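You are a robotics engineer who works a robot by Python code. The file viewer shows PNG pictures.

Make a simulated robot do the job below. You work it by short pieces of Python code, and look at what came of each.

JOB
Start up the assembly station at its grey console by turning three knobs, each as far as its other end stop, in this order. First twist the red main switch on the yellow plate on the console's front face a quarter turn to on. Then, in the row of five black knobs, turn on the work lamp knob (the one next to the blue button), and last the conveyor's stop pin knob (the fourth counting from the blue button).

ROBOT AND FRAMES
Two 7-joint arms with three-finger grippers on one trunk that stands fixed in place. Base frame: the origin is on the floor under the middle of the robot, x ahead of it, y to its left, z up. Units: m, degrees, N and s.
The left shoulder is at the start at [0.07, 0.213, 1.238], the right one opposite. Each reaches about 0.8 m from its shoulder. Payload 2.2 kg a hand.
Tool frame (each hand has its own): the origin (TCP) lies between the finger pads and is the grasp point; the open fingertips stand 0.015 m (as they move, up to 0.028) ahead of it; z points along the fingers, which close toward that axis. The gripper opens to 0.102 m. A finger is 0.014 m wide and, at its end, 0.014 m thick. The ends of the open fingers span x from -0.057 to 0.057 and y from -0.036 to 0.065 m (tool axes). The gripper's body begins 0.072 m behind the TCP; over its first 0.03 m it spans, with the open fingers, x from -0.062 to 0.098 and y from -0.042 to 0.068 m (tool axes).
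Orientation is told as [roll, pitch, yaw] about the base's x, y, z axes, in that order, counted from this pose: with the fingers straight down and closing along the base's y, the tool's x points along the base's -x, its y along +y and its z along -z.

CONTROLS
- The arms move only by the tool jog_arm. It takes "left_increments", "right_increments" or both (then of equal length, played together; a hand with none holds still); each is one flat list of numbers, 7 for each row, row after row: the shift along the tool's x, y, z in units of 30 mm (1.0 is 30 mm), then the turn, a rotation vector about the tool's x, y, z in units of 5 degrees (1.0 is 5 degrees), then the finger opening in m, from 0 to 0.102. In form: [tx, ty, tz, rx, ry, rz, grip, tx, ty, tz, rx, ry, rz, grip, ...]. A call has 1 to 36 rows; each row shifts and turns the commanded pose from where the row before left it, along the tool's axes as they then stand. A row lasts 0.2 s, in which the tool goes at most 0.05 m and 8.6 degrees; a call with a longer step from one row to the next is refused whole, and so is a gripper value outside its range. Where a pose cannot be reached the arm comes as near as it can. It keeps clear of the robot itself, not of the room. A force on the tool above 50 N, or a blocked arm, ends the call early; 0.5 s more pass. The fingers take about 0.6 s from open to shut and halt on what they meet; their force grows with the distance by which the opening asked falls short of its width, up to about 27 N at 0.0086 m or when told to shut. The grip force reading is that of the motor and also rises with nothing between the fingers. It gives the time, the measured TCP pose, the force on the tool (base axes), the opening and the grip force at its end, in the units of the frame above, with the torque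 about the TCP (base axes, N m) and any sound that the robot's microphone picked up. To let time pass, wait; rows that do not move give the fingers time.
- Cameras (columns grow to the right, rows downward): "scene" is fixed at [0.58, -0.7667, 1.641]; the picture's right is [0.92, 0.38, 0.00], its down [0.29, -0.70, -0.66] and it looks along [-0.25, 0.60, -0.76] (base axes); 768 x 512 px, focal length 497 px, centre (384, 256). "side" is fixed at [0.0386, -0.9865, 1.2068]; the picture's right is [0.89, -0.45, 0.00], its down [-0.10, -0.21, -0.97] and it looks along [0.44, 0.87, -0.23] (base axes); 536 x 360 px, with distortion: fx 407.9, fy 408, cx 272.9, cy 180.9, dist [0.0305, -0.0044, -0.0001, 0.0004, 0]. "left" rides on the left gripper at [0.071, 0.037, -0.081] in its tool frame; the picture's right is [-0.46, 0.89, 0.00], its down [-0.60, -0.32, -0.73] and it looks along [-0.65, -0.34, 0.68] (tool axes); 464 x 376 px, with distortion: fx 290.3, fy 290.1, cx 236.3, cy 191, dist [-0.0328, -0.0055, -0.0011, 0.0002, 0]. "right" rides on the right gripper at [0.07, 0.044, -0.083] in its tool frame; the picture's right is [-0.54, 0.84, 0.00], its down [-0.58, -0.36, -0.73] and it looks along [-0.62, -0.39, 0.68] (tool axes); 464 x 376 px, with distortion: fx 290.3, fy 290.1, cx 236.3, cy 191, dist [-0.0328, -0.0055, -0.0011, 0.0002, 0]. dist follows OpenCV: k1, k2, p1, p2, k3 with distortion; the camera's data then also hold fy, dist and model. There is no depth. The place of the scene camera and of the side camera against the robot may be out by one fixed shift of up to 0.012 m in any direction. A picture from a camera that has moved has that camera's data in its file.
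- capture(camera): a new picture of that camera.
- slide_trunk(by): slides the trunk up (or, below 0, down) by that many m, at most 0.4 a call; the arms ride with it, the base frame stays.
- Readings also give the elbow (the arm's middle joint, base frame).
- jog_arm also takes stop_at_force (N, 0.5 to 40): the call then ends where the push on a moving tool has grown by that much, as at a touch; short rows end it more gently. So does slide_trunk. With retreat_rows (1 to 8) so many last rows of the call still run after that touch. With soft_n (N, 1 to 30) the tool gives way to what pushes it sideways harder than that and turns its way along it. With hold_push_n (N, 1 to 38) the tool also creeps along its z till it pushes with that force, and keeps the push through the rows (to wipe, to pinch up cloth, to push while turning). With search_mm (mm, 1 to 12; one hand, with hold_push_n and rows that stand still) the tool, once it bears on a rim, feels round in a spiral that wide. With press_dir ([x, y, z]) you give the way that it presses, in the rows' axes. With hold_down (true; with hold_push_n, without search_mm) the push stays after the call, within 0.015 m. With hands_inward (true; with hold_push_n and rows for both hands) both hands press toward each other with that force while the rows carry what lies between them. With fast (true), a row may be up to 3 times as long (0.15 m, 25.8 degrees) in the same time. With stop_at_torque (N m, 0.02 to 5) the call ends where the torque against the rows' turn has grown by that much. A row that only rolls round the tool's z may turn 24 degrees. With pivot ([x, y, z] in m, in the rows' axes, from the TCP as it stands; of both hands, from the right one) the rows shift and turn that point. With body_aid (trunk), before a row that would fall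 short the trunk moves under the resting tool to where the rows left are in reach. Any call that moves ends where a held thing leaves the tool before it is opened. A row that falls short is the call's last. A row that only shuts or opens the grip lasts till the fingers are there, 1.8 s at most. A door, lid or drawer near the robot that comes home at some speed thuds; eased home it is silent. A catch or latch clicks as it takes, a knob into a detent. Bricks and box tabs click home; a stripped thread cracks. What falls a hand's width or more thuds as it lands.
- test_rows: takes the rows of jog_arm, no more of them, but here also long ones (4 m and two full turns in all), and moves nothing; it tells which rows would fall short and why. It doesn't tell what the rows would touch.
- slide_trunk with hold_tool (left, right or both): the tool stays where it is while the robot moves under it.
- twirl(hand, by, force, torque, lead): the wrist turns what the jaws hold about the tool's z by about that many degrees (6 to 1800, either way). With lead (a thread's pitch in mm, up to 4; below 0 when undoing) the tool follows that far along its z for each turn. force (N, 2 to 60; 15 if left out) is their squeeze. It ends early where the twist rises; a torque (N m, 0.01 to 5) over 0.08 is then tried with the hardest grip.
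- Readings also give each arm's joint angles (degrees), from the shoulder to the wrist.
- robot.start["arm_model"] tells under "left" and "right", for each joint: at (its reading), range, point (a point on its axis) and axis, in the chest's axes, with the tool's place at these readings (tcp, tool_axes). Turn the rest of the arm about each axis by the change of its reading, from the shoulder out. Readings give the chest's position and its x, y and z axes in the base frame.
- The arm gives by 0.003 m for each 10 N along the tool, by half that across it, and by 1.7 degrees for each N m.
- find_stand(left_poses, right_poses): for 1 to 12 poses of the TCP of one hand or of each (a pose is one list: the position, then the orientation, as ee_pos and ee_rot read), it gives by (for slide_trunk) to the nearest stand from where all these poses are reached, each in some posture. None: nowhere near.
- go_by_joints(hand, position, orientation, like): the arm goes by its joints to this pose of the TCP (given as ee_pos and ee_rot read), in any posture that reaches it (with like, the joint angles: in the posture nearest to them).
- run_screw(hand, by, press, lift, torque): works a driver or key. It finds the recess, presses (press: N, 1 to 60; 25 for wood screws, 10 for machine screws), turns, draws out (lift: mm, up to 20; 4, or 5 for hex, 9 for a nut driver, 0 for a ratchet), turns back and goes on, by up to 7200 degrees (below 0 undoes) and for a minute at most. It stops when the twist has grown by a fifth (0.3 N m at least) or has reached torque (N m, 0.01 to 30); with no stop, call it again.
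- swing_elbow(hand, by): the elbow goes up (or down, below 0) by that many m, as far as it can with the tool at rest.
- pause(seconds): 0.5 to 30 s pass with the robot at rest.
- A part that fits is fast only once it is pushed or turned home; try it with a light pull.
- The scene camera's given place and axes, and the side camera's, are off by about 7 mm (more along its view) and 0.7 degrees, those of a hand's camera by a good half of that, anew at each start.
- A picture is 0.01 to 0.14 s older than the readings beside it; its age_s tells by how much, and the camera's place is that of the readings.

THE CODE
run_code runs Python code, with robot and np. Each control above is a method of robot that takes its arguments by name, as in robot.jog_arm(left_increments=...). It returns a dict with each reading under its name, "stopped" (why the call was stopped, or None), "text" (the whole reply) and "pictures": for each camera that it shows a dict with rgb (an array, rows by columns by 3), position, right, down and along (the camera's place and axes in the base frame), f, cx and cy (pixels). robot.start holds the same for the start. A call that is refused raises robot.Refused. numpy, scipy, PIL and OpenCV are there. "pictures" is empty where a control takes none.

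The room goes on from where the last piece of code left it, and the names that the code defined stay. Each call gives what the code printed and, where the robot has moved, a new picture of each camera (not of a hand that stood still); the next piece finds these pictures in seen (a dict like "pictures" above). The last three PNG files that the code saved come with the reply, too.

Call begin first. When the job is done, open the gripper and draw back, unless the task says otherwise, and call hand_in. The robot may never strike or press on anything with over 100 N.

Request:
begin()

```text
The code runs in /workdir/runs/start0.
time_s: 0.0
left_ee_pos: [0.4693, -0.0803, 1.2769]
left_ee_rot: [0.0, 0.0, 0.1]
left_ft_force: [-0.1, 0.0, 0.3]
left_ft_torque: [0.01, -0.01, -0.01]
left_opening: 0.1002
left_gripper_force: 0.0
left_joint angles: [119.4, -10.1, -83.3, 45.6, -69.1, 110.5, -118.7]
left_elbow: [0.3231, 0.1301, 1.3834]
right_ee_pos: [0.4005, -0.4185, 1.1986]
right_ee_rot: [-0.1, 0.0, 0.0]
right_ft_force: [-0.3, 0.3, 0.6]
right_ft_torque: [0.0, 0.0, 0.01]
right_opening: 0.0996
right_gripper_force: 0.0
right_joint angles: [-8.5, 123.8, 13.0, 97.4, 123.4, -88.3, 13.4]
right_elbow: [0.1217, -0.4592, 1.4037]
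trunk travel left (down, up): [-0.775, 0.165]
chest position: [-0.0007, 0.0001, 1.2361]
chest axes: [[1.0, -0.0002, 0.0], [0.0002, 1.0, 0.0], [0.0, 0.0, 1.0]]
at 0 s; pictures: scene, right, left, side
```

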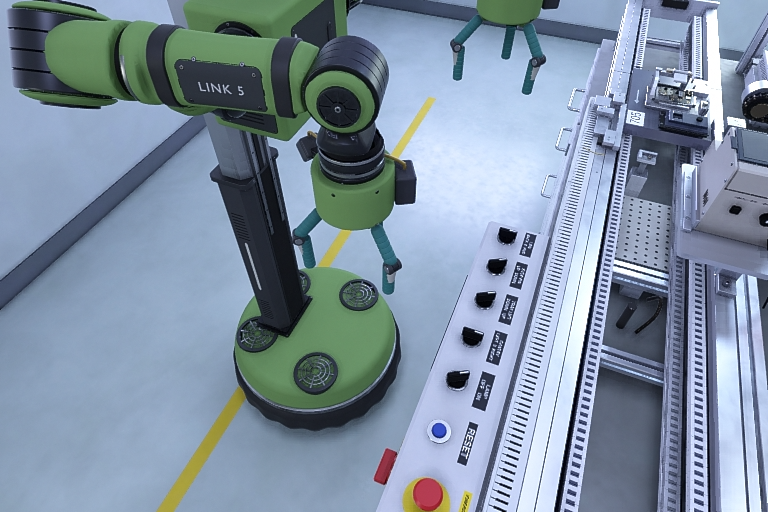

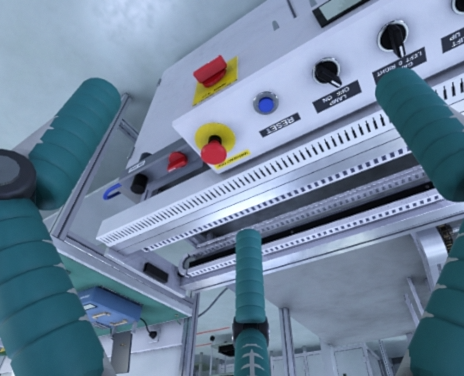

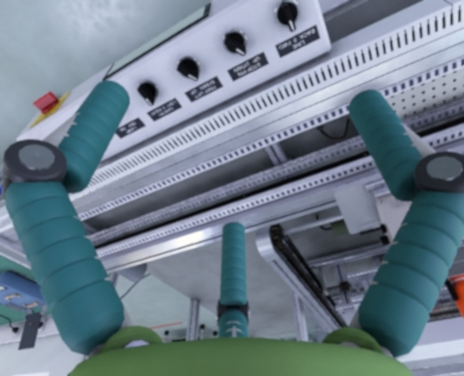

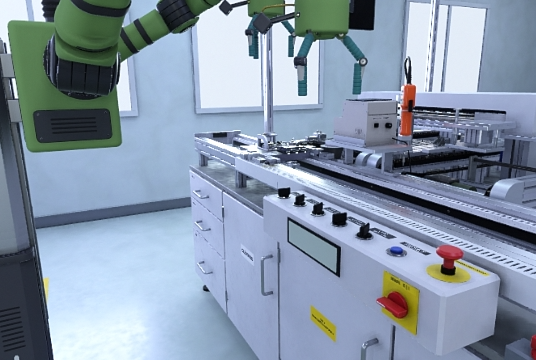

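```python
from PIL import Image
import cv2, os
S=robot.start
print(S.keys())
for k,p in S['pictures'].items():
    print(k,{a:b for a,b in p.items() if a!='rgb'})
print(S['arm_model'])
def save(p,name,box=None,sc=3):
    im=Image.fromarray(np.asarray(p['rgb']).astype(np.uint8))
    if box: im=im.crop(box)
    im=im.resize((int(im.width*sc),int(im.height*sc)),Image.LANCZOS)
    im.save(name)
save(S['pictures']['scene'],'a.png',(350,200,600,512),4)
save(S['pictures']['side'],'b.png',(250,160,536,360),4)
save(S['pictures']['right'],'c.png',(130,0,464,200),4)
```

```text
dict_keys(['stopped', 'text', 'time_s', 'left_ee_pos', 'left_ee_rot', 'left_ft_force', 'left_ft_torque', 'left_opening', 'left_gripper_force', 'left_joint angles', 'left_elbow', 'right_ee_pos', 'right_ee_rot', 'right_ft_force', 'right_ft_torque', 'right_opening', 'right_gripper_force', 'right_joint angles', 'right_elbow', 'trunk travel left (down, up)', 'chest position', 'chest axes', 'pictures', 'arm_model'])
scene {'position': array([ 0.58  , -0.7667,  1.641 ]), 'right': array([0.923 , 0.3848, 0.    ]), 'down': array([ 0.2907, -0.6974, -0.6551]), 'along': array([-0.252 ,  0.6046, -0.7556]), 'f': 496.7, 'cx': 384.0, 'cy': 256.0, 'age_s': 0.031}
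right {'position': array([ 0.329 , -0.3747,  1.2815]), 'right': array([ 5.346e-01,  8.452e-01, -7.000e-04]), 'down': array([ 0.5766, -0.3641,  0.7315]), 'along': array([ 0.6179, -0.3914, -0.6819]), 'f': 290.3, 'cx': 236.3, 'cy': 191.0, 'fy': 290.1, 'dist': array([-0.0328, -0.0055, -0.0011,  0.0002,  0.    ]), 'model': 'radial', 'age_s': 0.034}
left {'position': array([ 0.3989, -0.0422,  1.3573]), 'right': array([ 4.651e-01,  8.852e-01, -3.000e-04]), 'down': array([ 0.6039, -0.317 ,  0.7313]), 'along': array([ 0.6472, -0.3404, -0.6821]), 'f': 290.3, 'cx': 236.3, 'cy': 191.0, 'fy': 290.1, 'dist': array([-0.0328, -0.0055, -0.0011,  0.0002,  0.    ]), 'model': 'radial', 'age_s': 0.043}
side {'position': array([ 0.0386, -0.9865,  1.2068]), 'right': array([ 0.8935, -0.4491,  0.    ]), 'down': array([-0.1038, -0.2065, -0.9729]), 'along': array([ 0.4369,  0.8693, -0.2311]), 'f': 407.9, 'cx': 272.9, 'cy': 180.9, 'fy': 408.0, 'dist': array([ 0.0305, -0.0044, -0.0001,  0.0004,  0.    ]), 'model': 'radial', 'age_s': 0.016}
{'left': {'at': [119.37, -10.1, -83.27, 45.62, -69.11, 110.49, -118.68], 'range': [[-66.0, 170.0], [-23.0, 147.0], [-147.0, 147.0], [2.0, 144.0], [-164.0, 164.0], [-115.0, 115.0], [-172.0, 172.0]], 'point': [[0.07, 0.1462, 0.0], [0.07, 0.2133, 0.0], [0.1476, 0.1974, 0.0437], [0.3228, 0.1323, 0.1461], [0.3847, 0.0752, 0.1868], [0.47, -0.0803, 0.253], [0.47, -0.0803, 0.198]], 'axis': [[0.0, -1.0, 0.0], [-0.4905, 0.0, 0.8715], [-0.858, 0.1753, -0.4829], [0.4692, -0.1154, -0.8755], [-0.4505, 0.8214, -0.3497], [0.8769, 0.4806, -0.0008], [0.0009, 0.0, 1.0]], 'slides': [False, False, False, False, False, False, False], 'tcp': [0.4698, -0.0803, 0.0395], 'tool_axes': [[-1.0, -0.0008, 0.0009], [-0.0008, 1.0, 0.0], [-0.0009, 0.0, -1.0]]}, 'right': {'at': [-8.52, 123.77, 13.02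, 97.39, 123.38, -88.26, 13.41], 'range': [[-66.0, 170.0], [-23.0, 147.0], [-147.0, 147.0], [2.0, 144.0], [-164.0, 164.0], [-115.0, 115.0], [-172.0, 172.0]], 'point': [[0.07, -0.1462, 0.0], [0.07, -0.2133, 0.0], [0.0775, -0.2885, 0.0497], [0.1233, -0.4604, 0.167], [0.216, -0.463, 0.1801], [0.4001, -0.4193, 0.1744], [0.4001, -0.4193, 0.1194]], 'axis': [[0.0, -1.0, 0.0], [-0.989, 0.0, 0.1481], [0.0823, -0.8313, 0.5497], [-0.1029, 0.5415, 0.8344], [0.9725, 0.2312, -0.0301], [0.2313, -0.9729, 0.0004], [0.0004, -0.0004, -1.0]], 'slides': [False, False, False, False, False, False, False], 'tcp': [0.4002, -0.4194, -0.0391], 'tool_axes': [[-1.0, 0.0006, -0.0004], [0.0006, 1.0, -0.0004], [0.0004, -0.0004, -1.0]]}}
at 0 s; pictures: a.png, b.png, c.png
```

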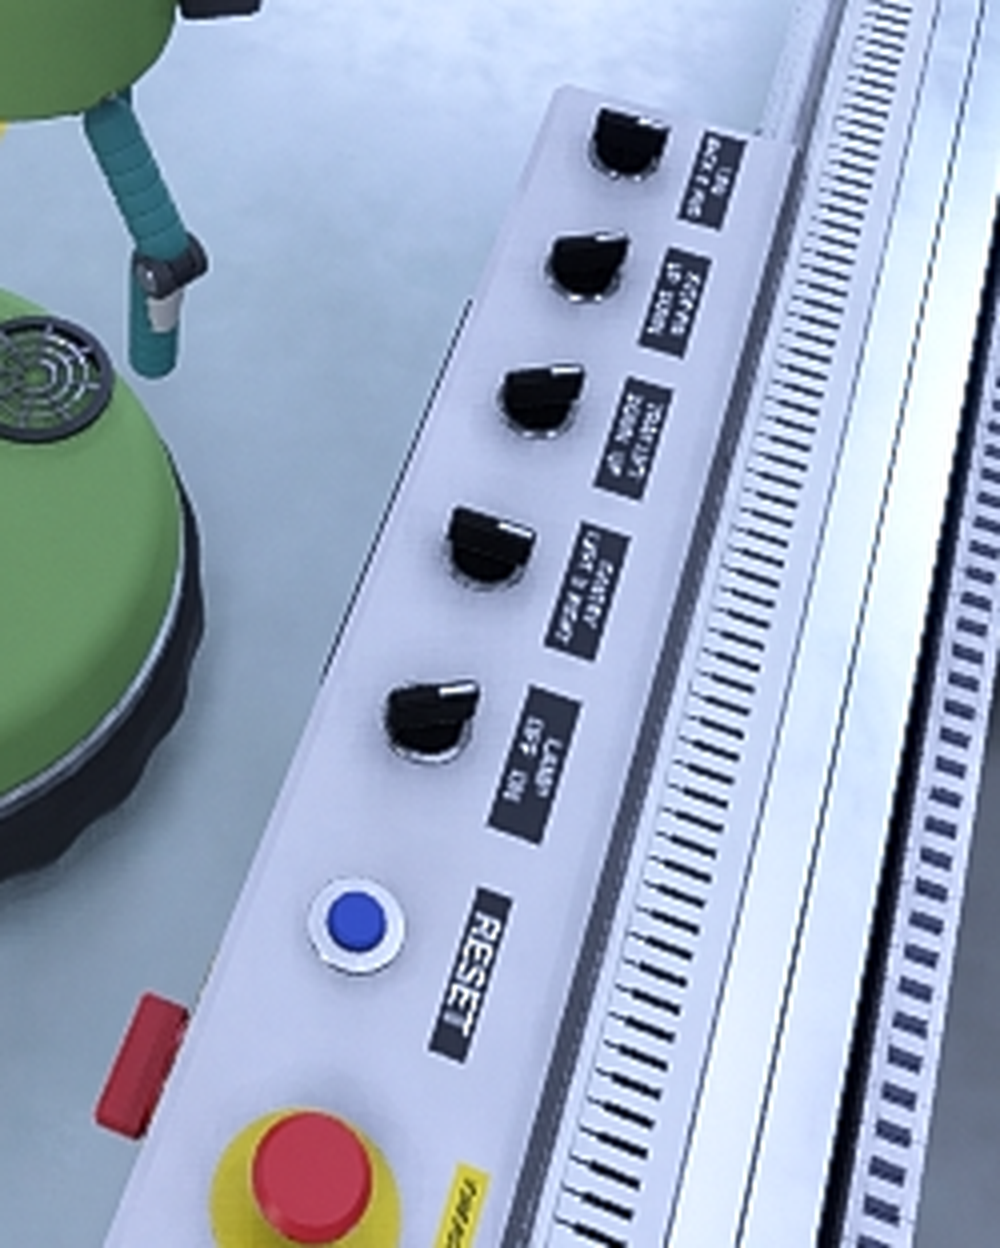

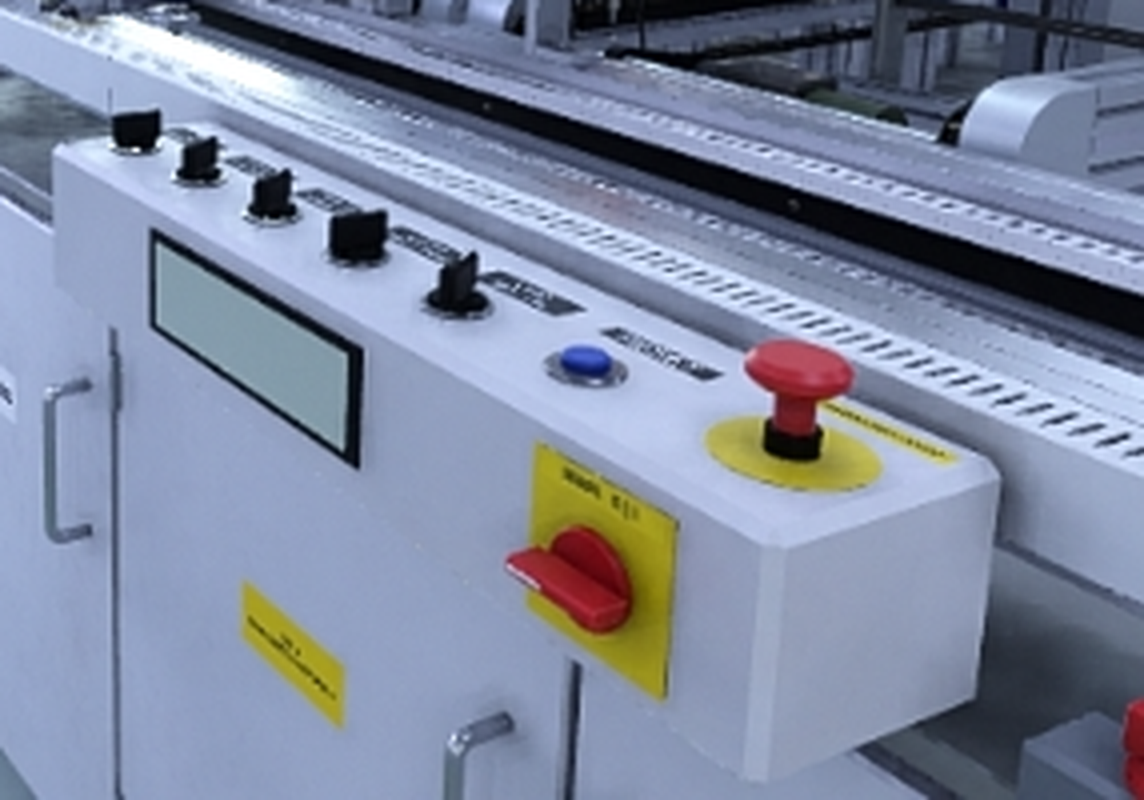

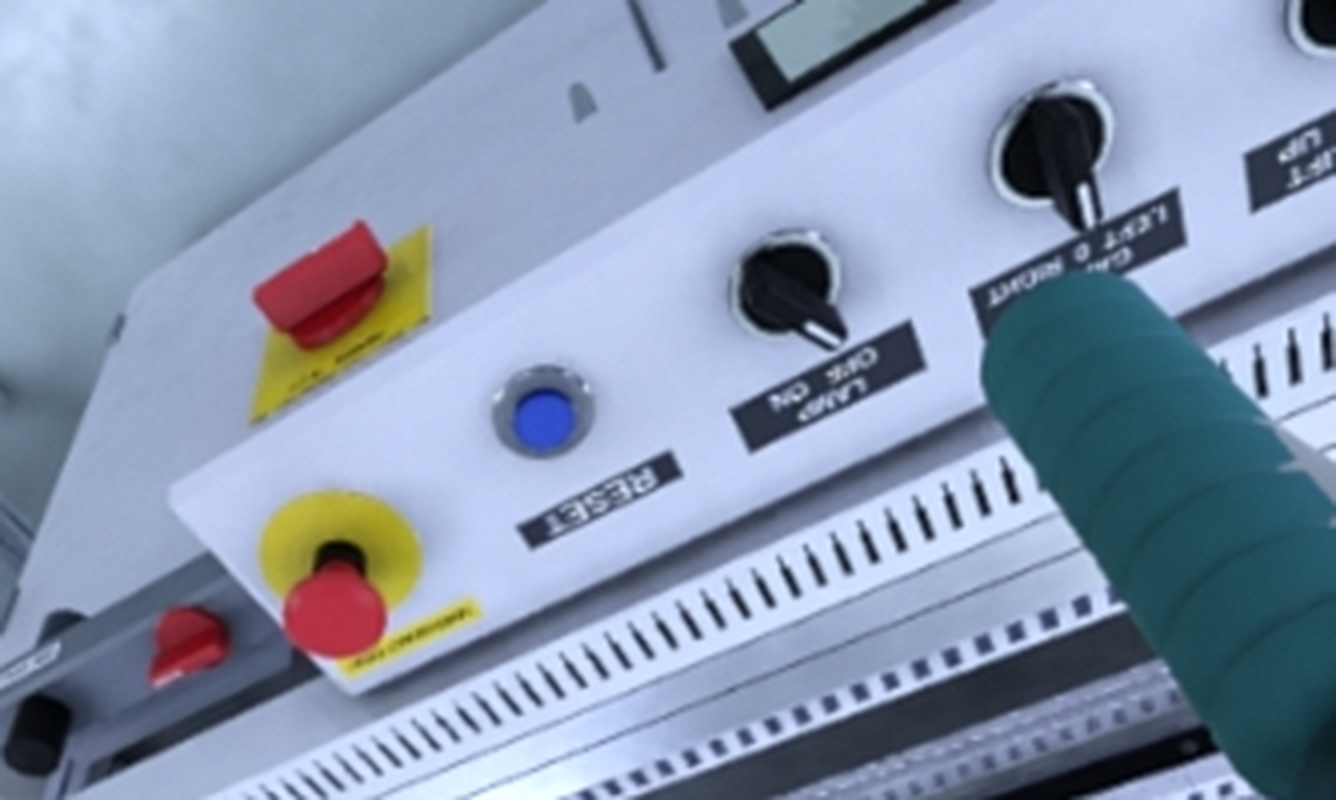

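```python
from scipy.spatial.transform import Rotation as Rot
np.set_printoptions(precision=4,suppress=True)
def KD(p):
    K=np.array([[p['f'],0,p['cx']],[0,p.get('fy',p['f']),p['cy']],[0,0,1.]])
    D=np.array(p.get('dist',np.zeros(5)),float)
    return K,D
def ray(p,u,v):
    K,D=KD(p)
    x,y=cv2.undistortPoints(np.array([[[u,v]]],float),K,D)[0,0]
    d=x*np.array(p['right'])+y*np.array(p['down'])+np.array(p['along'])
    return np.array(p['position']),d/np.linalg.norm(d)
def proj(p,X):
    X=np.atleast_2d(X)-np.array(p['position'])
    Pc=np.stack([X@np.array(p['right']),X@np.array(p['down']),X@np.array(p['along'])],1)
    K,D=KD(p)
    return cv2.projectPoints(Pc,np.zeros(3),np.zeros(3),K,D)[0][:,0]
def tri(obs):
    A=np.zeros((3,3));b=np.zeros(3);rs=[]
    for p,u,v in obs:
        o,d=ray(p,u,v);M=np.eye(3)-np.outer(d,d);A+=M;b+=M@o;rs.append((o,M))
    X=np.linalg.solve(A,b)
    return X,np.array([np.linalg.norm(M@(X-o)) for o,M in rs])
def onplane(p,u,v,P0,n):
    o,d=ray(p,u,v);n=np.array(n,float);return o+d*((np.array(P0)-o)@n)/(d@n)
P=S['pictures']
sc=lambda u,v:(P['scene'],350+u/4,200+v/4)
sd=lambda u,v:(P['side'],250+u/4,160+v/4)
rt=lambda u,v:(P['right'],130+u/4,v/4)
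pts={'blue':[sc(356,920),sd(587,358),rt(545,420)],
'estop':[sc(312,1172),sd(800,358),rt(335,613)],
'lampbase':[sc(428,726),sd(457,303),rt(786,285)],
'k2base':[sc(488,556),sd(357,253),rt(1052,145)],
'k3base':[sc(538,407),sd(270,213)],
'k4base':[sc(585,273),sd(198,177),(P['left'],235,40)],
'k5base':[sc(627,153),sd(135,145),(P['left'],288,11)],
'sw_front_leftend':[sc(147,995),sd(507,560),rt(360,222)],
'sw_front_rightend':[sc(97,1118),sd(590,612),rt(254,293)],
'plateTL':[sd(538,442),rt(432,316)],
'plateTR':[sd(678,520),rt(250,423)],
'plateBL':[sd(527,603),rt(430,225)],
'topcornerR':[sd(770,540),rt(170,495)],
}
for k,o in pts.items(): print(k,*tri(o))
```

```text
blue [ 0.5453 -0.4633  0.908 ] [0.0035 0.0091 0.0094]
estop [ 0.5593 -0.5635  0.9412] [0.0027 0.0105 0.011 ]
lampbase [ 0.5459 -0.3723  0.903 ] [0.0052 0.0088 0.0098]
k2base [ 0.546  -0.2863  0.9036] [0.0052 0.0085 0.0099]
k3base [ 0.5454 -0.2127  0.91  ] [0.0002 0.0002]
k4base [ 0.5445 -0.121   0.9045] [0.0018 0.0057 0.0064]
k5base [ 0.5441 -0.0371  0.9055] [0.0019 0.0051 0.0063]
sw_front_leftend [ 0.4737 -0.4971  0.8423] [0.0036 0.0098 0.0109]
sw_front_rightend [ 0.4736 -0.5473  0.8441] [0.0044 0.0097 0.0112]
plateTL [ 0.5012 -0.4807  0.8854] [0.0095 0.0095]
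plateTR [ 0.4993 -0.5622  0.8874] [0.0096 0.0096]
plateBL [ 0.5002 -0.4806  0.8084] [0.0098 0.0098]
topcornerR [ 0.5022 -0.6033  0.8985] [0.0091 0.0091]
at 0 s; pictures: none, as the robot has not moved
```

```python
R0=np.diag([-1.,1,-1])
def Rm(rpy): return Rot.from_euler('xyz',rpy,degrees=True).as_matrix()@R0
def rpy(R): return Rot.from_matrix(R@R0.T).as_euler('xyz',degrees=True)
def Rz(a): return Rot.from_euler('z',a,degrees=True).as_matrix()
last=S
def pose(h,r=None):
    r=r or last
    return np.array(r[h+'_ee_pos'],float),Rm(r[h+'_ee_rot'])
def rows_to(p0,R0_,p1,R1,grip,step=0.03,ang=6,n=None):
    rv=Rot.from_matrix(R0_.T@R1).as_rotvec()
    if n is None: n=int(max(1,np.ceil(np.linalg.norm(p1-p0)/step),np.ceil(np.degrees(np.linalg.norm(rv))/ang)))
    rows=[];R=R0_.copy();dR=Rot.from_rotvec(rv/n).as_matrix()
    for i in range(n):
        t=R.T@(p1-p0)/n
        rows.append(list(t/0.03)+list(np.degrees(rv/n)/5)+[grip]);R=R@dR
    return rows
flat=lambda rows:[float(x) for r in rows for x in r]
Rf=Rm([0,-90,0])
p0,Rc=pose('right')
for a in [-150,-90,-30,30,90]:
    poses=[list(np.array([0.49,-0.522,0.843]))+list(rpy(Rf@Rz(a+d))) for d in (0,45,95)]+[[0.38,-0.522,0.843]+list(rpy(Rf@Rz(a)))]
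    print(a,robot.find_stand(right_poses=[[float(x) for x in q] for q in poses])['text'])
for a in [-90,-30,30]:
    rows=rows_to(p0,Rc,np.array([0.38,-0.522,0.90]),Rf@Rz(a),0.1)
    print(a,len(rows),robot.test_rows(right_increments=flat(rows))['text'])
```

```text
-150 by: -0.2
-90 by: -0.2
-30 by: -0.2
30 by: -0.2
90 by: -0.2
-90 20 every row is in reach
-30 16 every row is in reach
30 16 every row is in reach
at 0 s; pictures: scene, side
```

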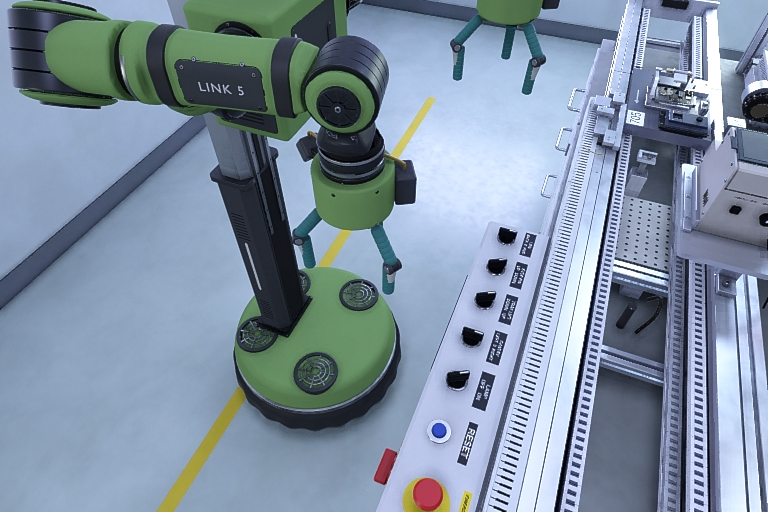

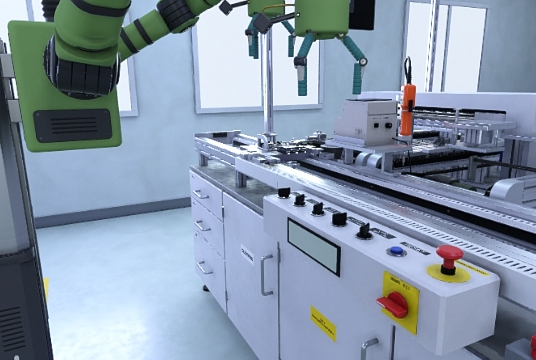

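```python
def brief(r,h='right'):
    print('stopped:',r['stopped'],'| t',r['time_s'],'| pos',r[h+'_ee_pos'],'rot',r[h+'_ee_rot'],'F',r[h+'_ft_force'],'T',r[h+'_ft_torque'],'open',r[h+'_opening'],'gf',r[h+'_gripper_force'],'q',r[h+'_joint angles'])
last=robot.slide_trunk(by=-0.2)
print(last['text'])
V={}
def cap(name,cam='right'):
    r=robot.capture(camera=cam); V[name]=r['pictures'][cam]; return V[name]
cap('r1');cap('l1','left')
```

```text
time_s: 2.9
left_ee_pos: [0.469, -0.0811, 1.079]
left_ee_rot: [0.0, 0.1, 0.1]
left_ft_force: [0.2, 0.6, 0.5]
left_ft_torque: [0.01, 0.03, 0.0]
left_opening: 0.1002
left_gripper_force: 0.1
left_joint angles: [119.4, -10.0, -83.5, 45.9, -68.9, 110.3, -118.6]
left_elbow: [0.3219, 0.1351, 1.1866]
right_ee_pos: [0.4003, -0.4191, 1.0001]
right_ee_rot: [-0.1, 0.0, -0.1]
right_ft_force: [1.3, -0.1, -0.2]
right_ft_torque: [-0.01, 0.01, -0.01]
right_opening: 0.0996
right_gripper_force: 0.0
right_joint angles: [-8.6, 123.6, 13.0, 97.6, 123.2, -88.2, 13.6]
right_elbow: [0.123, -0.4607, 1.2071]
trunk travel left (down, up): [-0.575, 0.365]
chest position: [0.0, 0.0008, 1.0393]
chest axes: [[1.0, 0.0, -0.0002], [0.0, 1.0, 0.0002], [0.0002, -0.0002, 1.0]]
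at 3 s; pictures: scene, right, left, side
```

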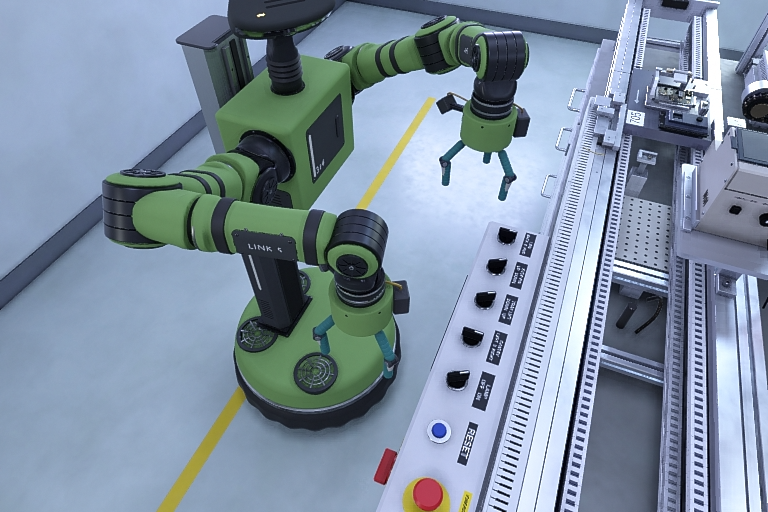

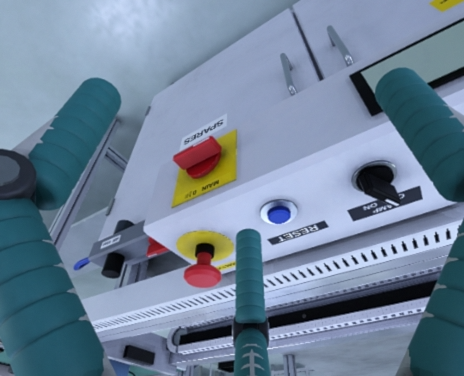

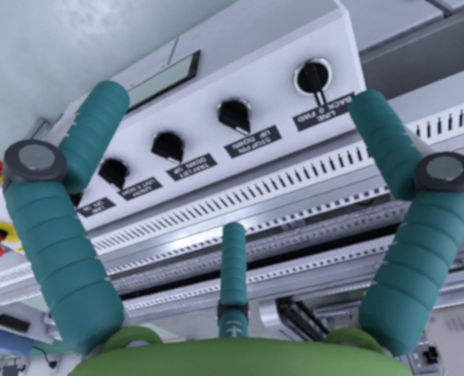

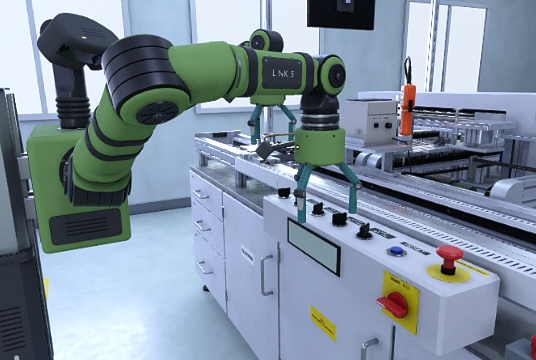

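```python
def go(h,p1,R1,grip,step=0.03,ang=6,n=None,test=True,**kw):
    global last
    p0,Rc=pose(h)
    rows=rows_to(p0,Rc,np.array(p1,float),R1,grip,step,ang,n)
    if test:
        t=robot.test_rows(**{h+'_increments':flat(rows)})['text']
        if 'every row is in reach' not in t:
            print('NOT MOVED',t);return None
    for i in range(0,len(rows),36):
        last=robot.jog_arm(**{h+'_increments':flat(rows[i:i+36])},**kw)
        if last['stopped']:break
    brief(last,h);return last
go('right',[0.38,-0.522,0.843],Rf@Rz(-30),0.1)
print(last['right_elbow'])
save(cap('r2'),'a.png',None,2.5)
```

```text
stopped: None | t 6.6 | pos [0.3813, -0.5232, 0.8404] rot [-90.1, -60.1, 90.1] F [0.1, 0.3, -0.3] T [0.0, 0.04, -0.01] open 0.0996 gf 0.0 q [123.7, 136.8, -137.0, 110.1, 7.2, 17.5, 20.9]
[-0.0908, -0.4335, 0.9091]
at 7 s; pictures: scene, right, side, a.png
```

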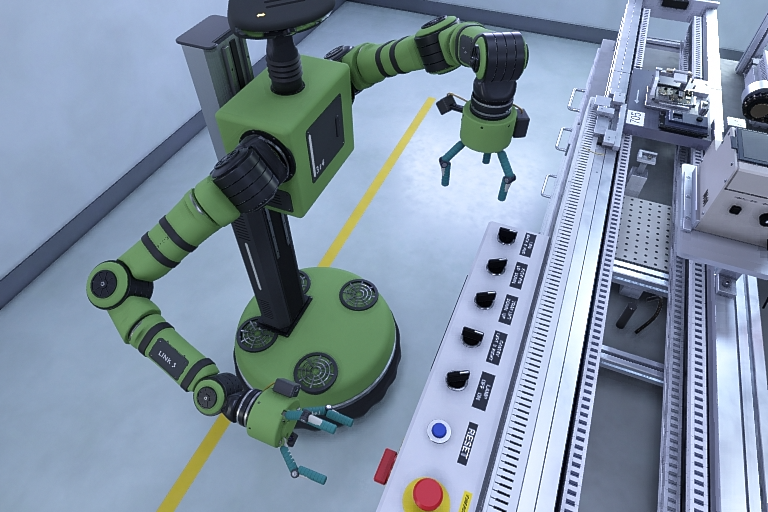

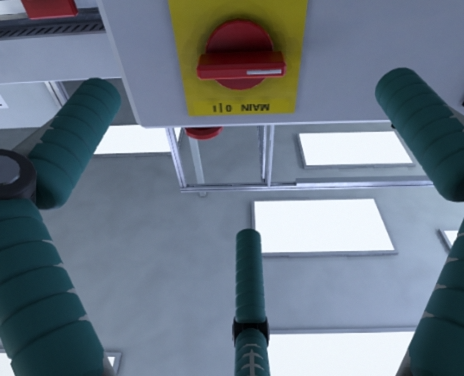

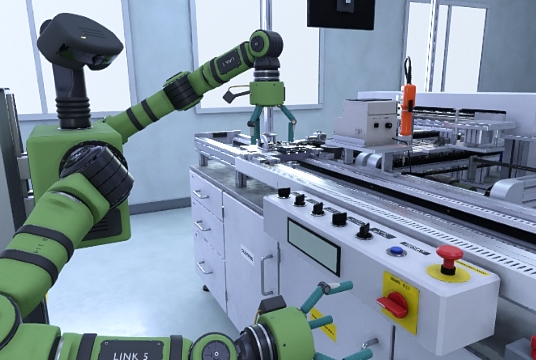

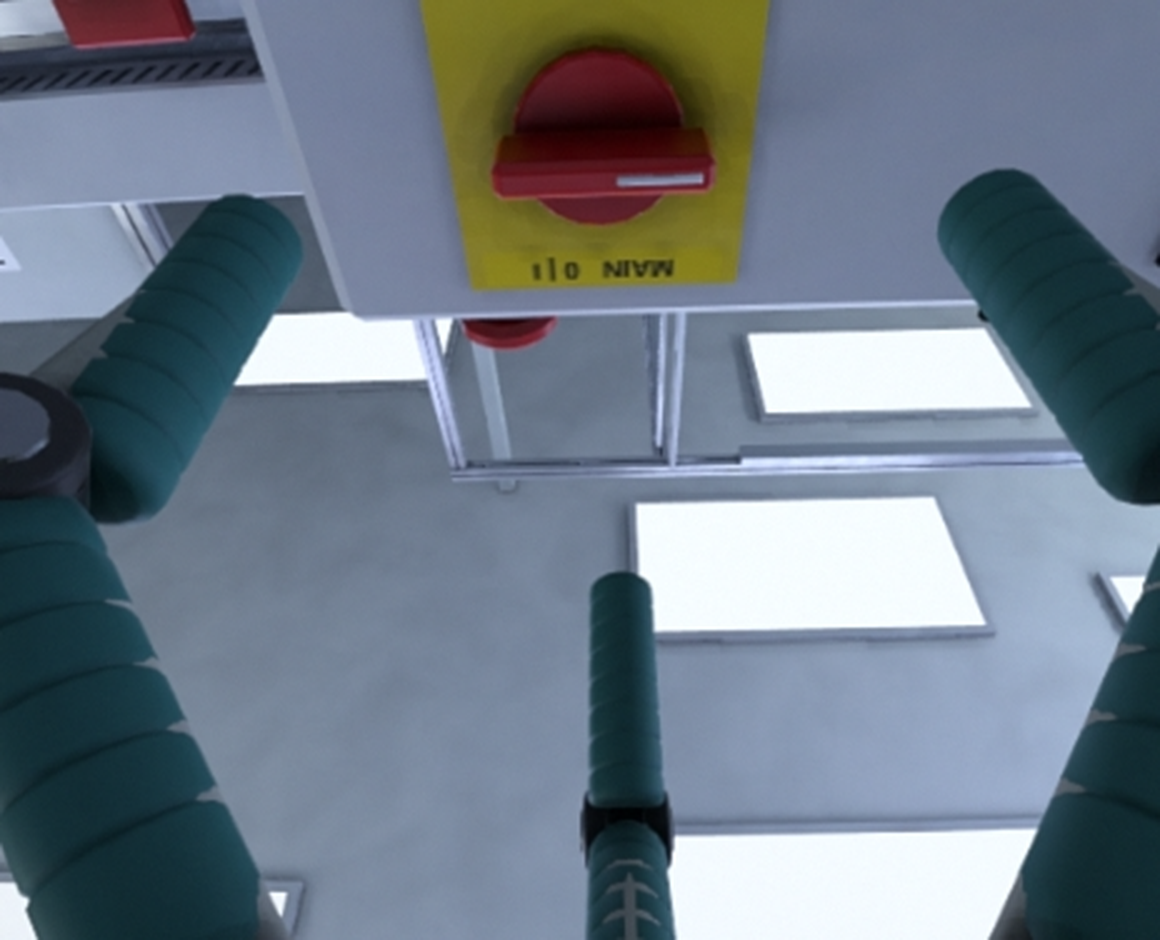

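```python
PO={}
def capp(name,h='right'):
    r=robot.capture(camera=h); V[name]=r['pictures'][h]; PO[name]=pose(h,r) if h+'_ee_pos' in r else pose(h); return V[name]
PO['r2']=pose('right')
ims=[]
for nm,a in [('f-30',-30),('f60',60),('f-120',-120)]:
    go('right',[0.415,-0.522,0.843],Rf@Rz(a),0.1,ang=8)
    capp(nm); save(V[nm],nm+'.png',(100,0,400,220),4)
    print(V[nm]['position'],V[nm]['age_s'])
```

```text
stopped: None | t 7.6 | pos [0.4141, -0.5207, 0.8445] rot [-90.1, -60.2, 90.1] F [-0.4, 0.2, -1.0] T [-0.04, 0.0, 0.0] open 0.0996 gf 0.0 q [129.9, 132.9, -140.9, 108.1, 8.0, 13.6, 20.5]
[ 0.3298 -0.5182  0.7619] 0.035
stopped: None | t 10.6 | pos [0.4137, -0.5223, 0.8421] rot [90.1, -30.4, -90.0] F [0.3, -0.7, -0.3] T [0.0, 0.0, 0.03] open 0.0997 gf 0.0 q [119.6, 124.6, -141.3, 107.6, 48.8, 19.4, 75.3]
[ 0.3315 -0.4392  0.8443] 0.014
stopped: None | t 15.7 | pos [0.418, -0.5219, 0.8418] rot [-89.7, 29.7, 90.0] F [0.5, 0.0, 0.5] T [0.0, 0.02, 0.02] open 0.0995 gf 0.1 q [137.8, 138.9, -139.5, 107.7, -33.5, 15.4, -32.6]
[ 0.3331 -0.6038  0.8393] 0.041
at 16 s; pictures: scene, right, side, f-30.png, f60.png, f-120.png
```

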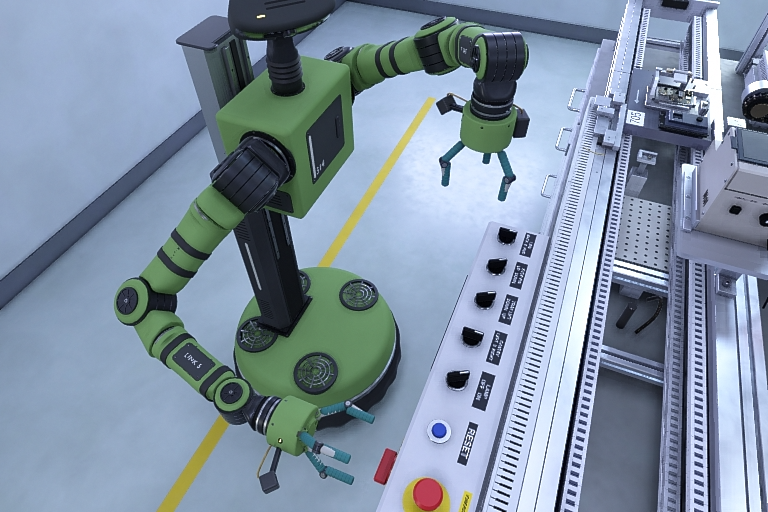

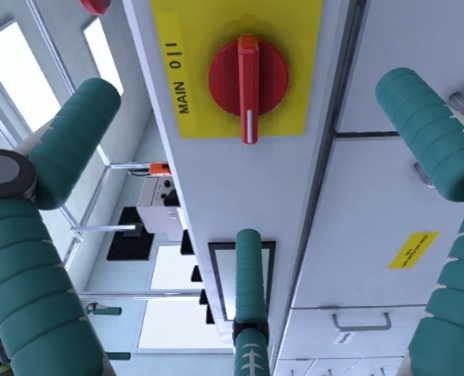

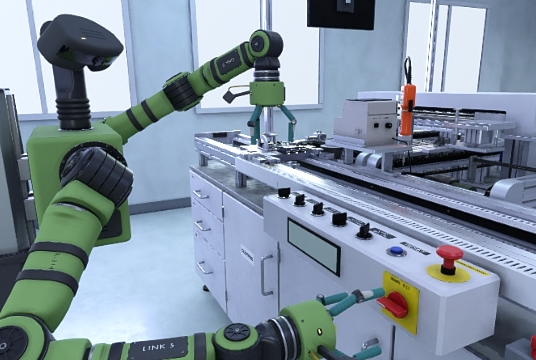

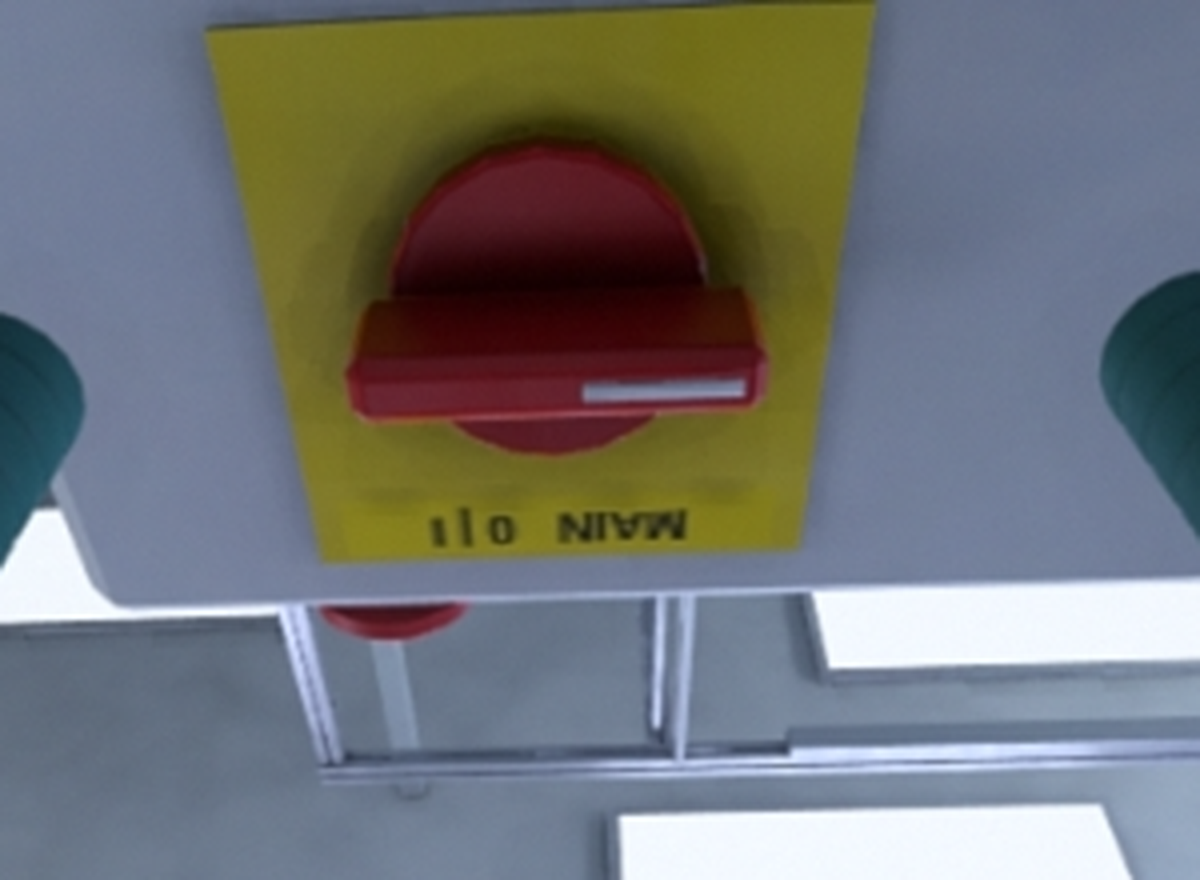

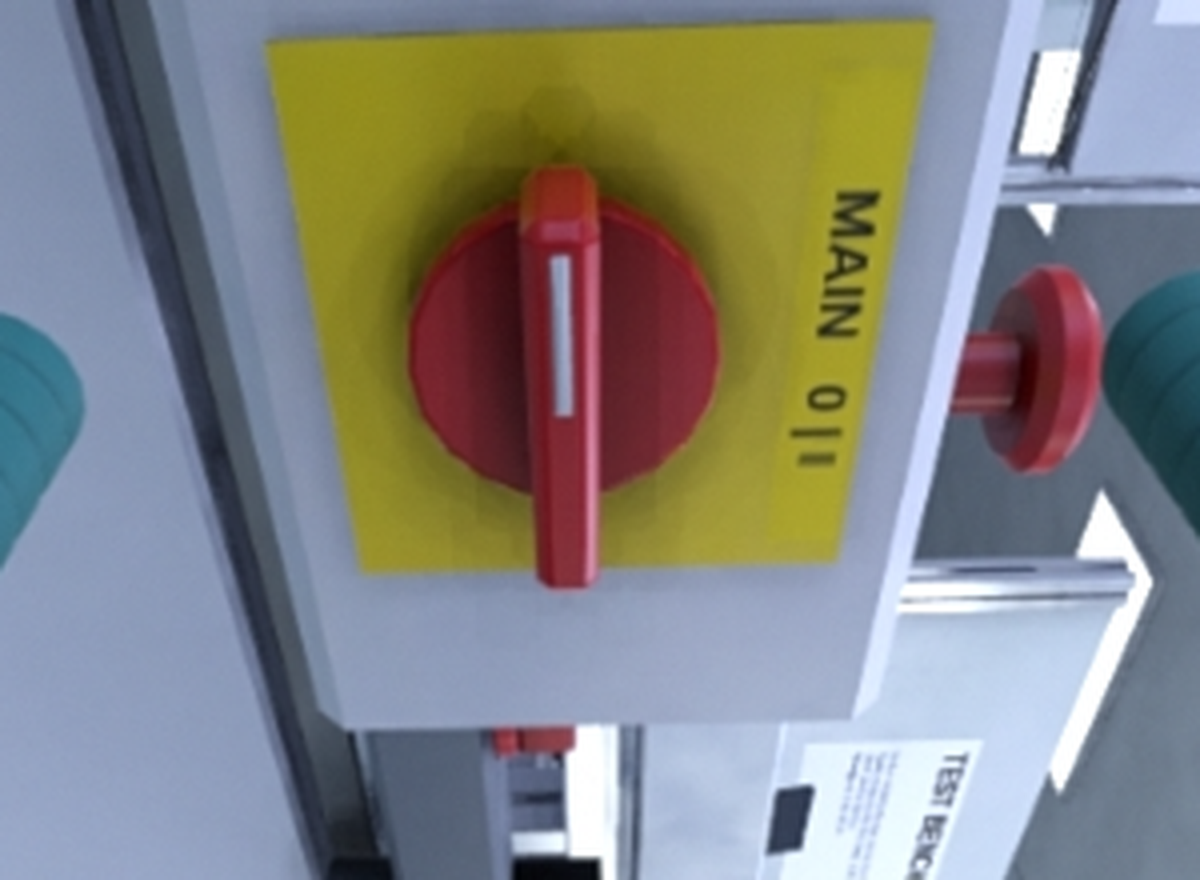

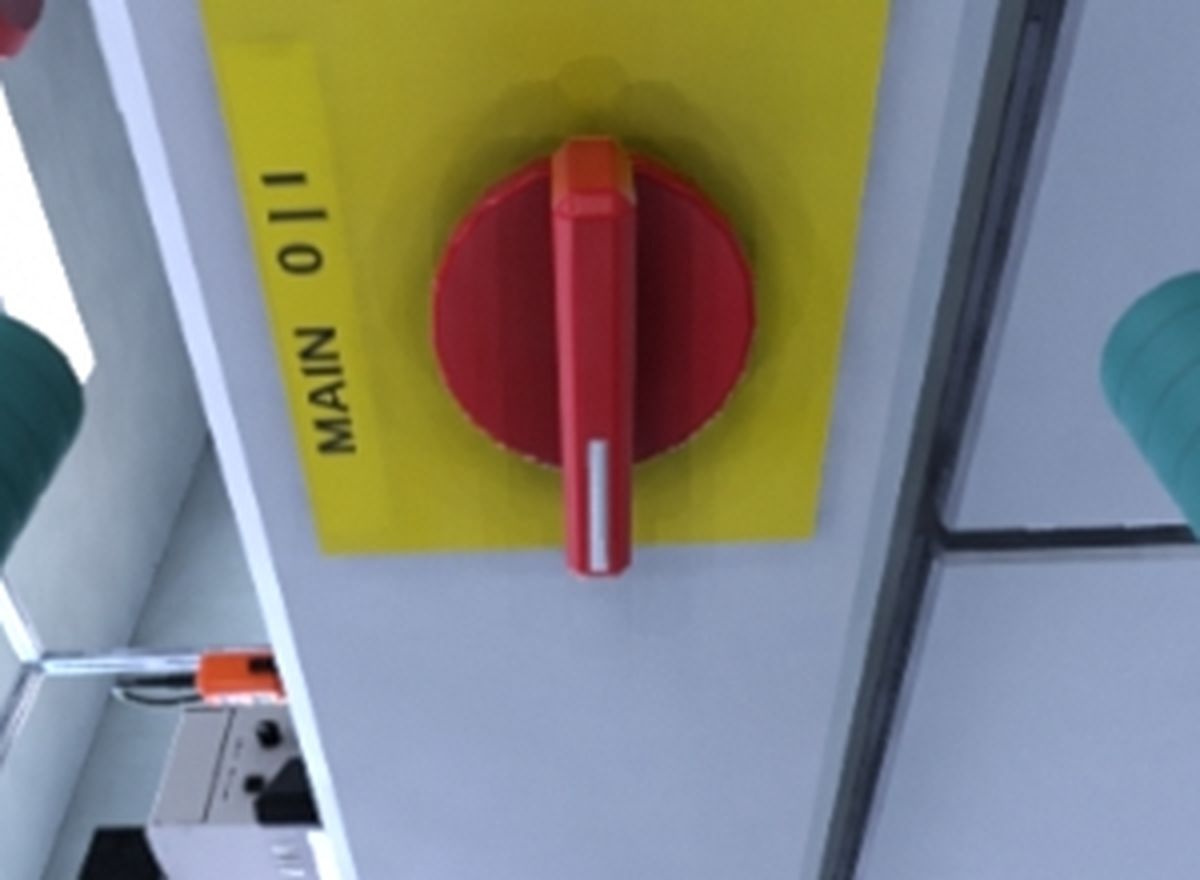

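```python
save(V['r1'],'a.png',(130,100,430,300),4)
save(V['l1'],'b.png',(80,30,380,230),4)
save(P['left'],'c.png',(80,0,380,170),4)
```

```text
at 16 s; pictures: a.png, b.png, c.png
```

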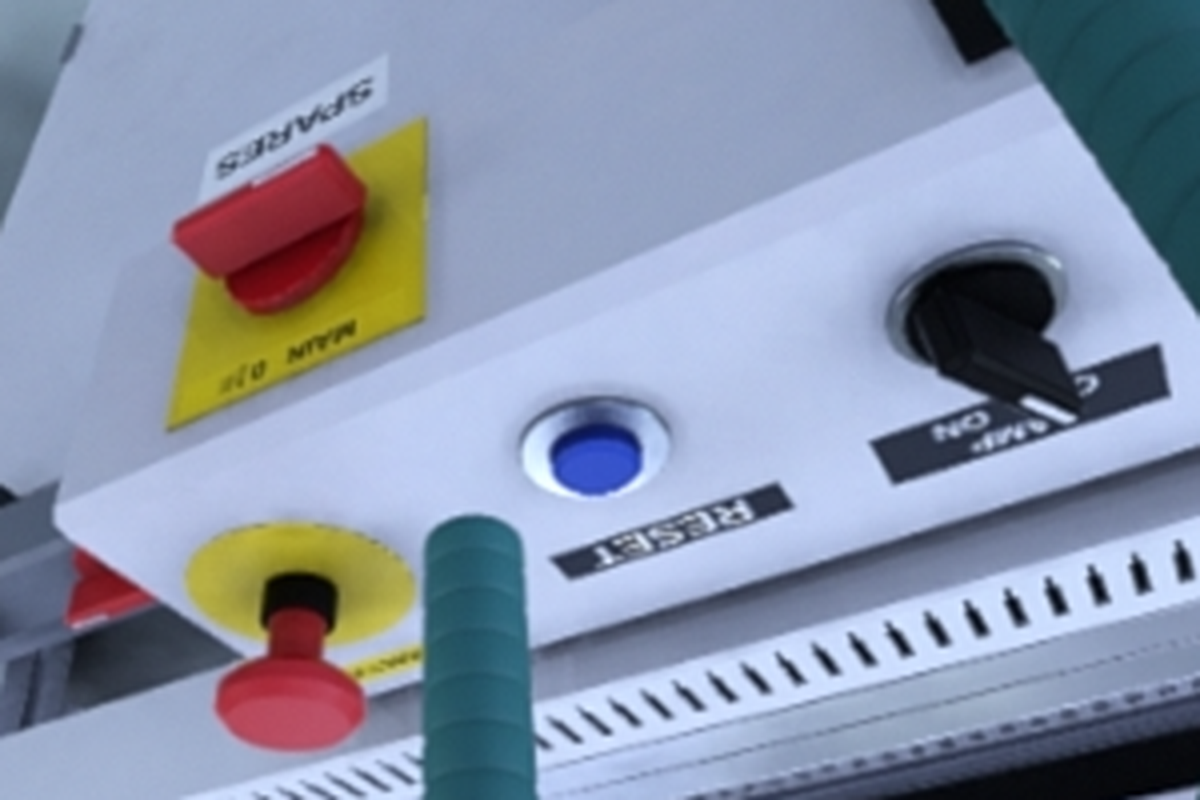

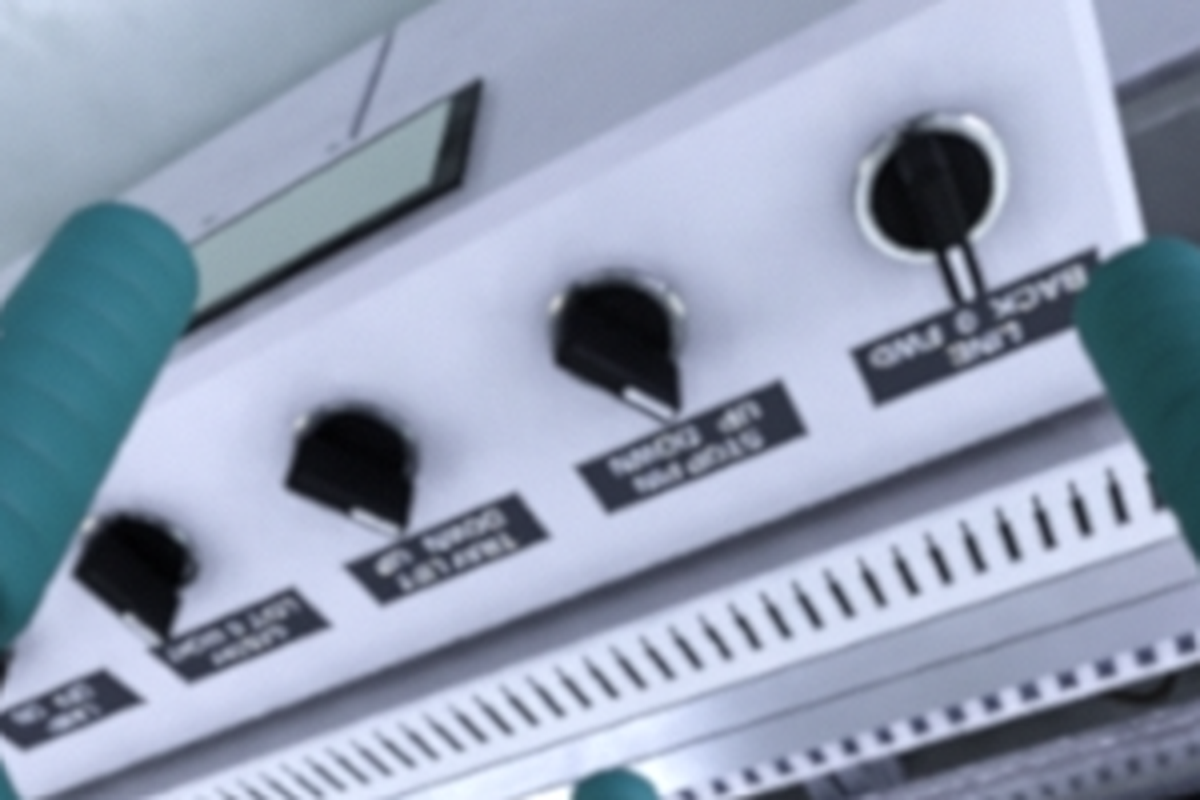

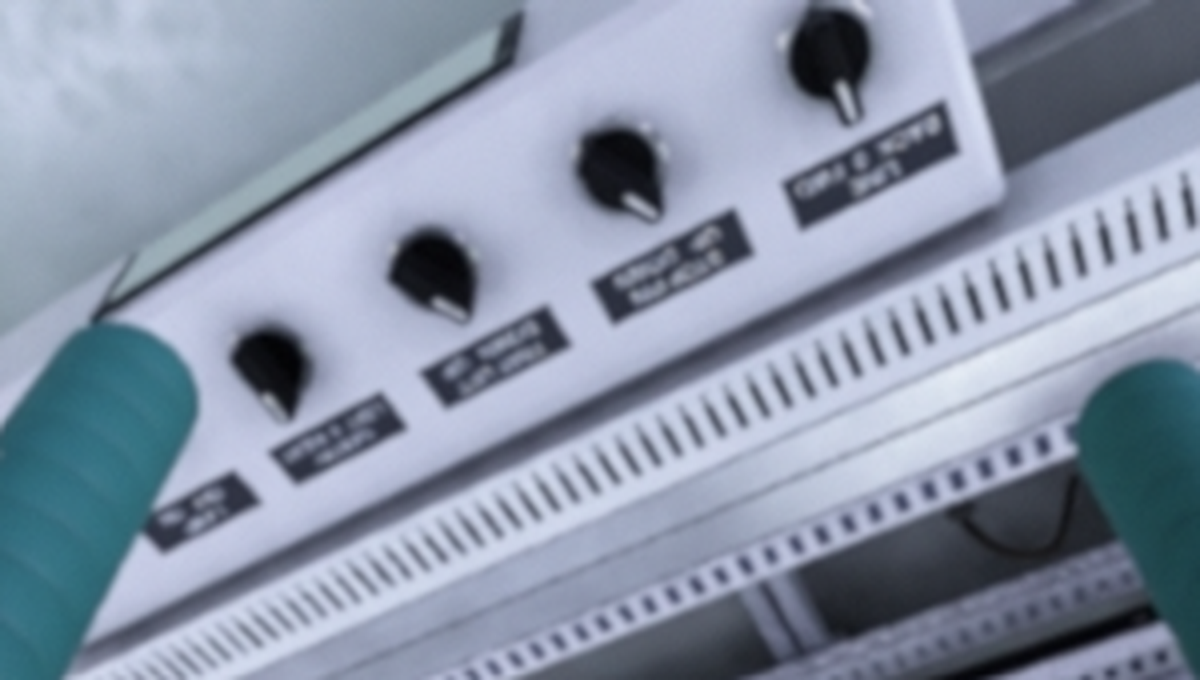

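```python
from scipy.optimize import least_squares
V['r0']=P['right']
def o(view,x0,y0,s): return lambda u,v:(view,x0+u/s-0.5,y0+v/s-0.5)
A=o('f-30',100,0,4);B=o('f60',100,0,4);C=o('f-120',100,0,4);D2=o('r2',0,0,2.5);E=o('r1',130,100,4);F=o('r0',130,0,4)
OBS={'BR':[A(206,30),B(360,574)],
'BL':[A(876,2),B(266,43),C(814,537),E(427,116),F(430,225)],
'TR':[A(323,563),B(837,561),D2(473,290),E(166,431),F(250,423)],
'TL':[A(801,549),B(934,19),C(323,556),D2(736,281),E(425,318),F(432,316)],
'wi':[A(583,392),B(564,416),C(598,440),D2(617,182)],
'wo':[A(746,387),B(560,256),C(599,571),D2(703,179)],
'blue':[E(597,464),F(545,421)],
'resA':[E(779,482),F(671,451)],'resB':[E(795,505),F(683,475)],'resC':[E(569,581),F(529,550)],'resD':[E(550,558),F(515,526)],
'lampA':[E(1161,344),F(912,320)],'lampB':[E(1171,396),F(926,367)],'lampC':[E(892,484),F(750,453)],'lampD':[E(868,442),F(728,409)],
}
def corr(p,c):
    M=np.stack([p['right'],p['down'],p['along']],1)
    q=dict(p);q['position']=np.array(p['position'])+M@c[:3]
    M2=M@Rot.from_rotvec(c[3:6]).as_matrix()
    q['right'],q['down'],q['along']=M2.T
    return q
def BA():
    names=list(OBS)
    X0=np.concatenate([tri([(V[v],a,b) for v,a,b in OBS[n]])[0] for n in names])
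    def res(x):
        c=x[:6];out=list(c[:3]/0.004*0.5)+list(c[3:]/np.radians(0.5)*0.5)
        Q={v:corr(V[v],c) for v in {ob[0] for n in names for ob in OBS[n]}}
        for i,n in enumerate(names):
            for v,a,b in OBS[n]: out+=list(proj(Q[v],x[6+3*i:9+3*i])[0]-[a,b])
        return np.array(out)
    x0=np.r_[np.zeros(6),X0]
    s=least_squares(res,x0,x_scale=0.001)
    print('rms before/after',np.sqrt(np.mean(res(x0)[6:]**2)),np.sqrt(np.mean(s.fun[6:]**2)),'cam',s.x[:3],np.degrees(s.x[3:6]))
    X={n:s.x[6+3*i:9+3*i] for i,n in enumerate(names)}
    for i,n in enumerate(names): print(n,X[n],'raw',X0[3*i:3*i+3])
    return s.x[:6],X
CC,X=BA()
print('plate centre',(X['BR']+X['BL']+X['TR']+X['TL'])/4)
```

```text
rms before/after 3.1400383742272506 0.7754701024202013 cam [-0.0035 -0.0005  0.0019] [-0.5562  0.1211 -0.6003]
BR [ 0.495  -0.5667  0.8043] raw [ 0.5008 -0.566   0.8049]
BL [ 0.4953 -0.4837  0.8039] raw [ 0.4953 -0.4803  0.8024]
TR [ 0.4938 -0.5647  0.8869] raw [ 0.492  -0.56    0.8854]
TL [ 0.4944 -0.4826  0.8864] raw [ 0.4943 -0.4794  0.8856]
wi [ 0.4675 -0.52    0.8404] raw [ 0.4703 -0.5176  0.8402]
wo [ 0.4673 -0.4991  0.8403] raw [ 0.4699 -0.4962  0.8402]
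blue [ 0.5356 -0.4609  0.9131] raw [ 0.5323 -0.4555  0.9154]
resA [ 0.5746 -0.4285  0.9063] raw [ 0.5718 -0.4238  0.9082]
resB [ 0.5868 -0.4285  0.906 ] raw [ 0.584  -0.424   0.9077]
resC [ 0.5862 -0.4936  0.9079] raw [ 0.5825 -0.4885  0.9092]
resD [ 0.5734 -0.4929  0.9076] raw [ 0.5697 -0.4876  0.9092]
lampA [ 0.5689 -0.339   0.9074] raw [ 0.568  -0.3348  0.9092]
lampB [ 0.5881 -0.3394  0.9082] raw [ 0.5871 -0.3354  0.9099]
lampC [ 0.5904 -0.4042  0.9064] raw [ 0.5881 -0.3998  0.9081]
lampD [ 0.568  -0.4043  0.908 ] raw [ 0.5657 -0.3997  0.91  ]
plate centre [ 0.4946 -0.5244  0.8454]
at 16 s; pictures: none, as the robot has not moved
```

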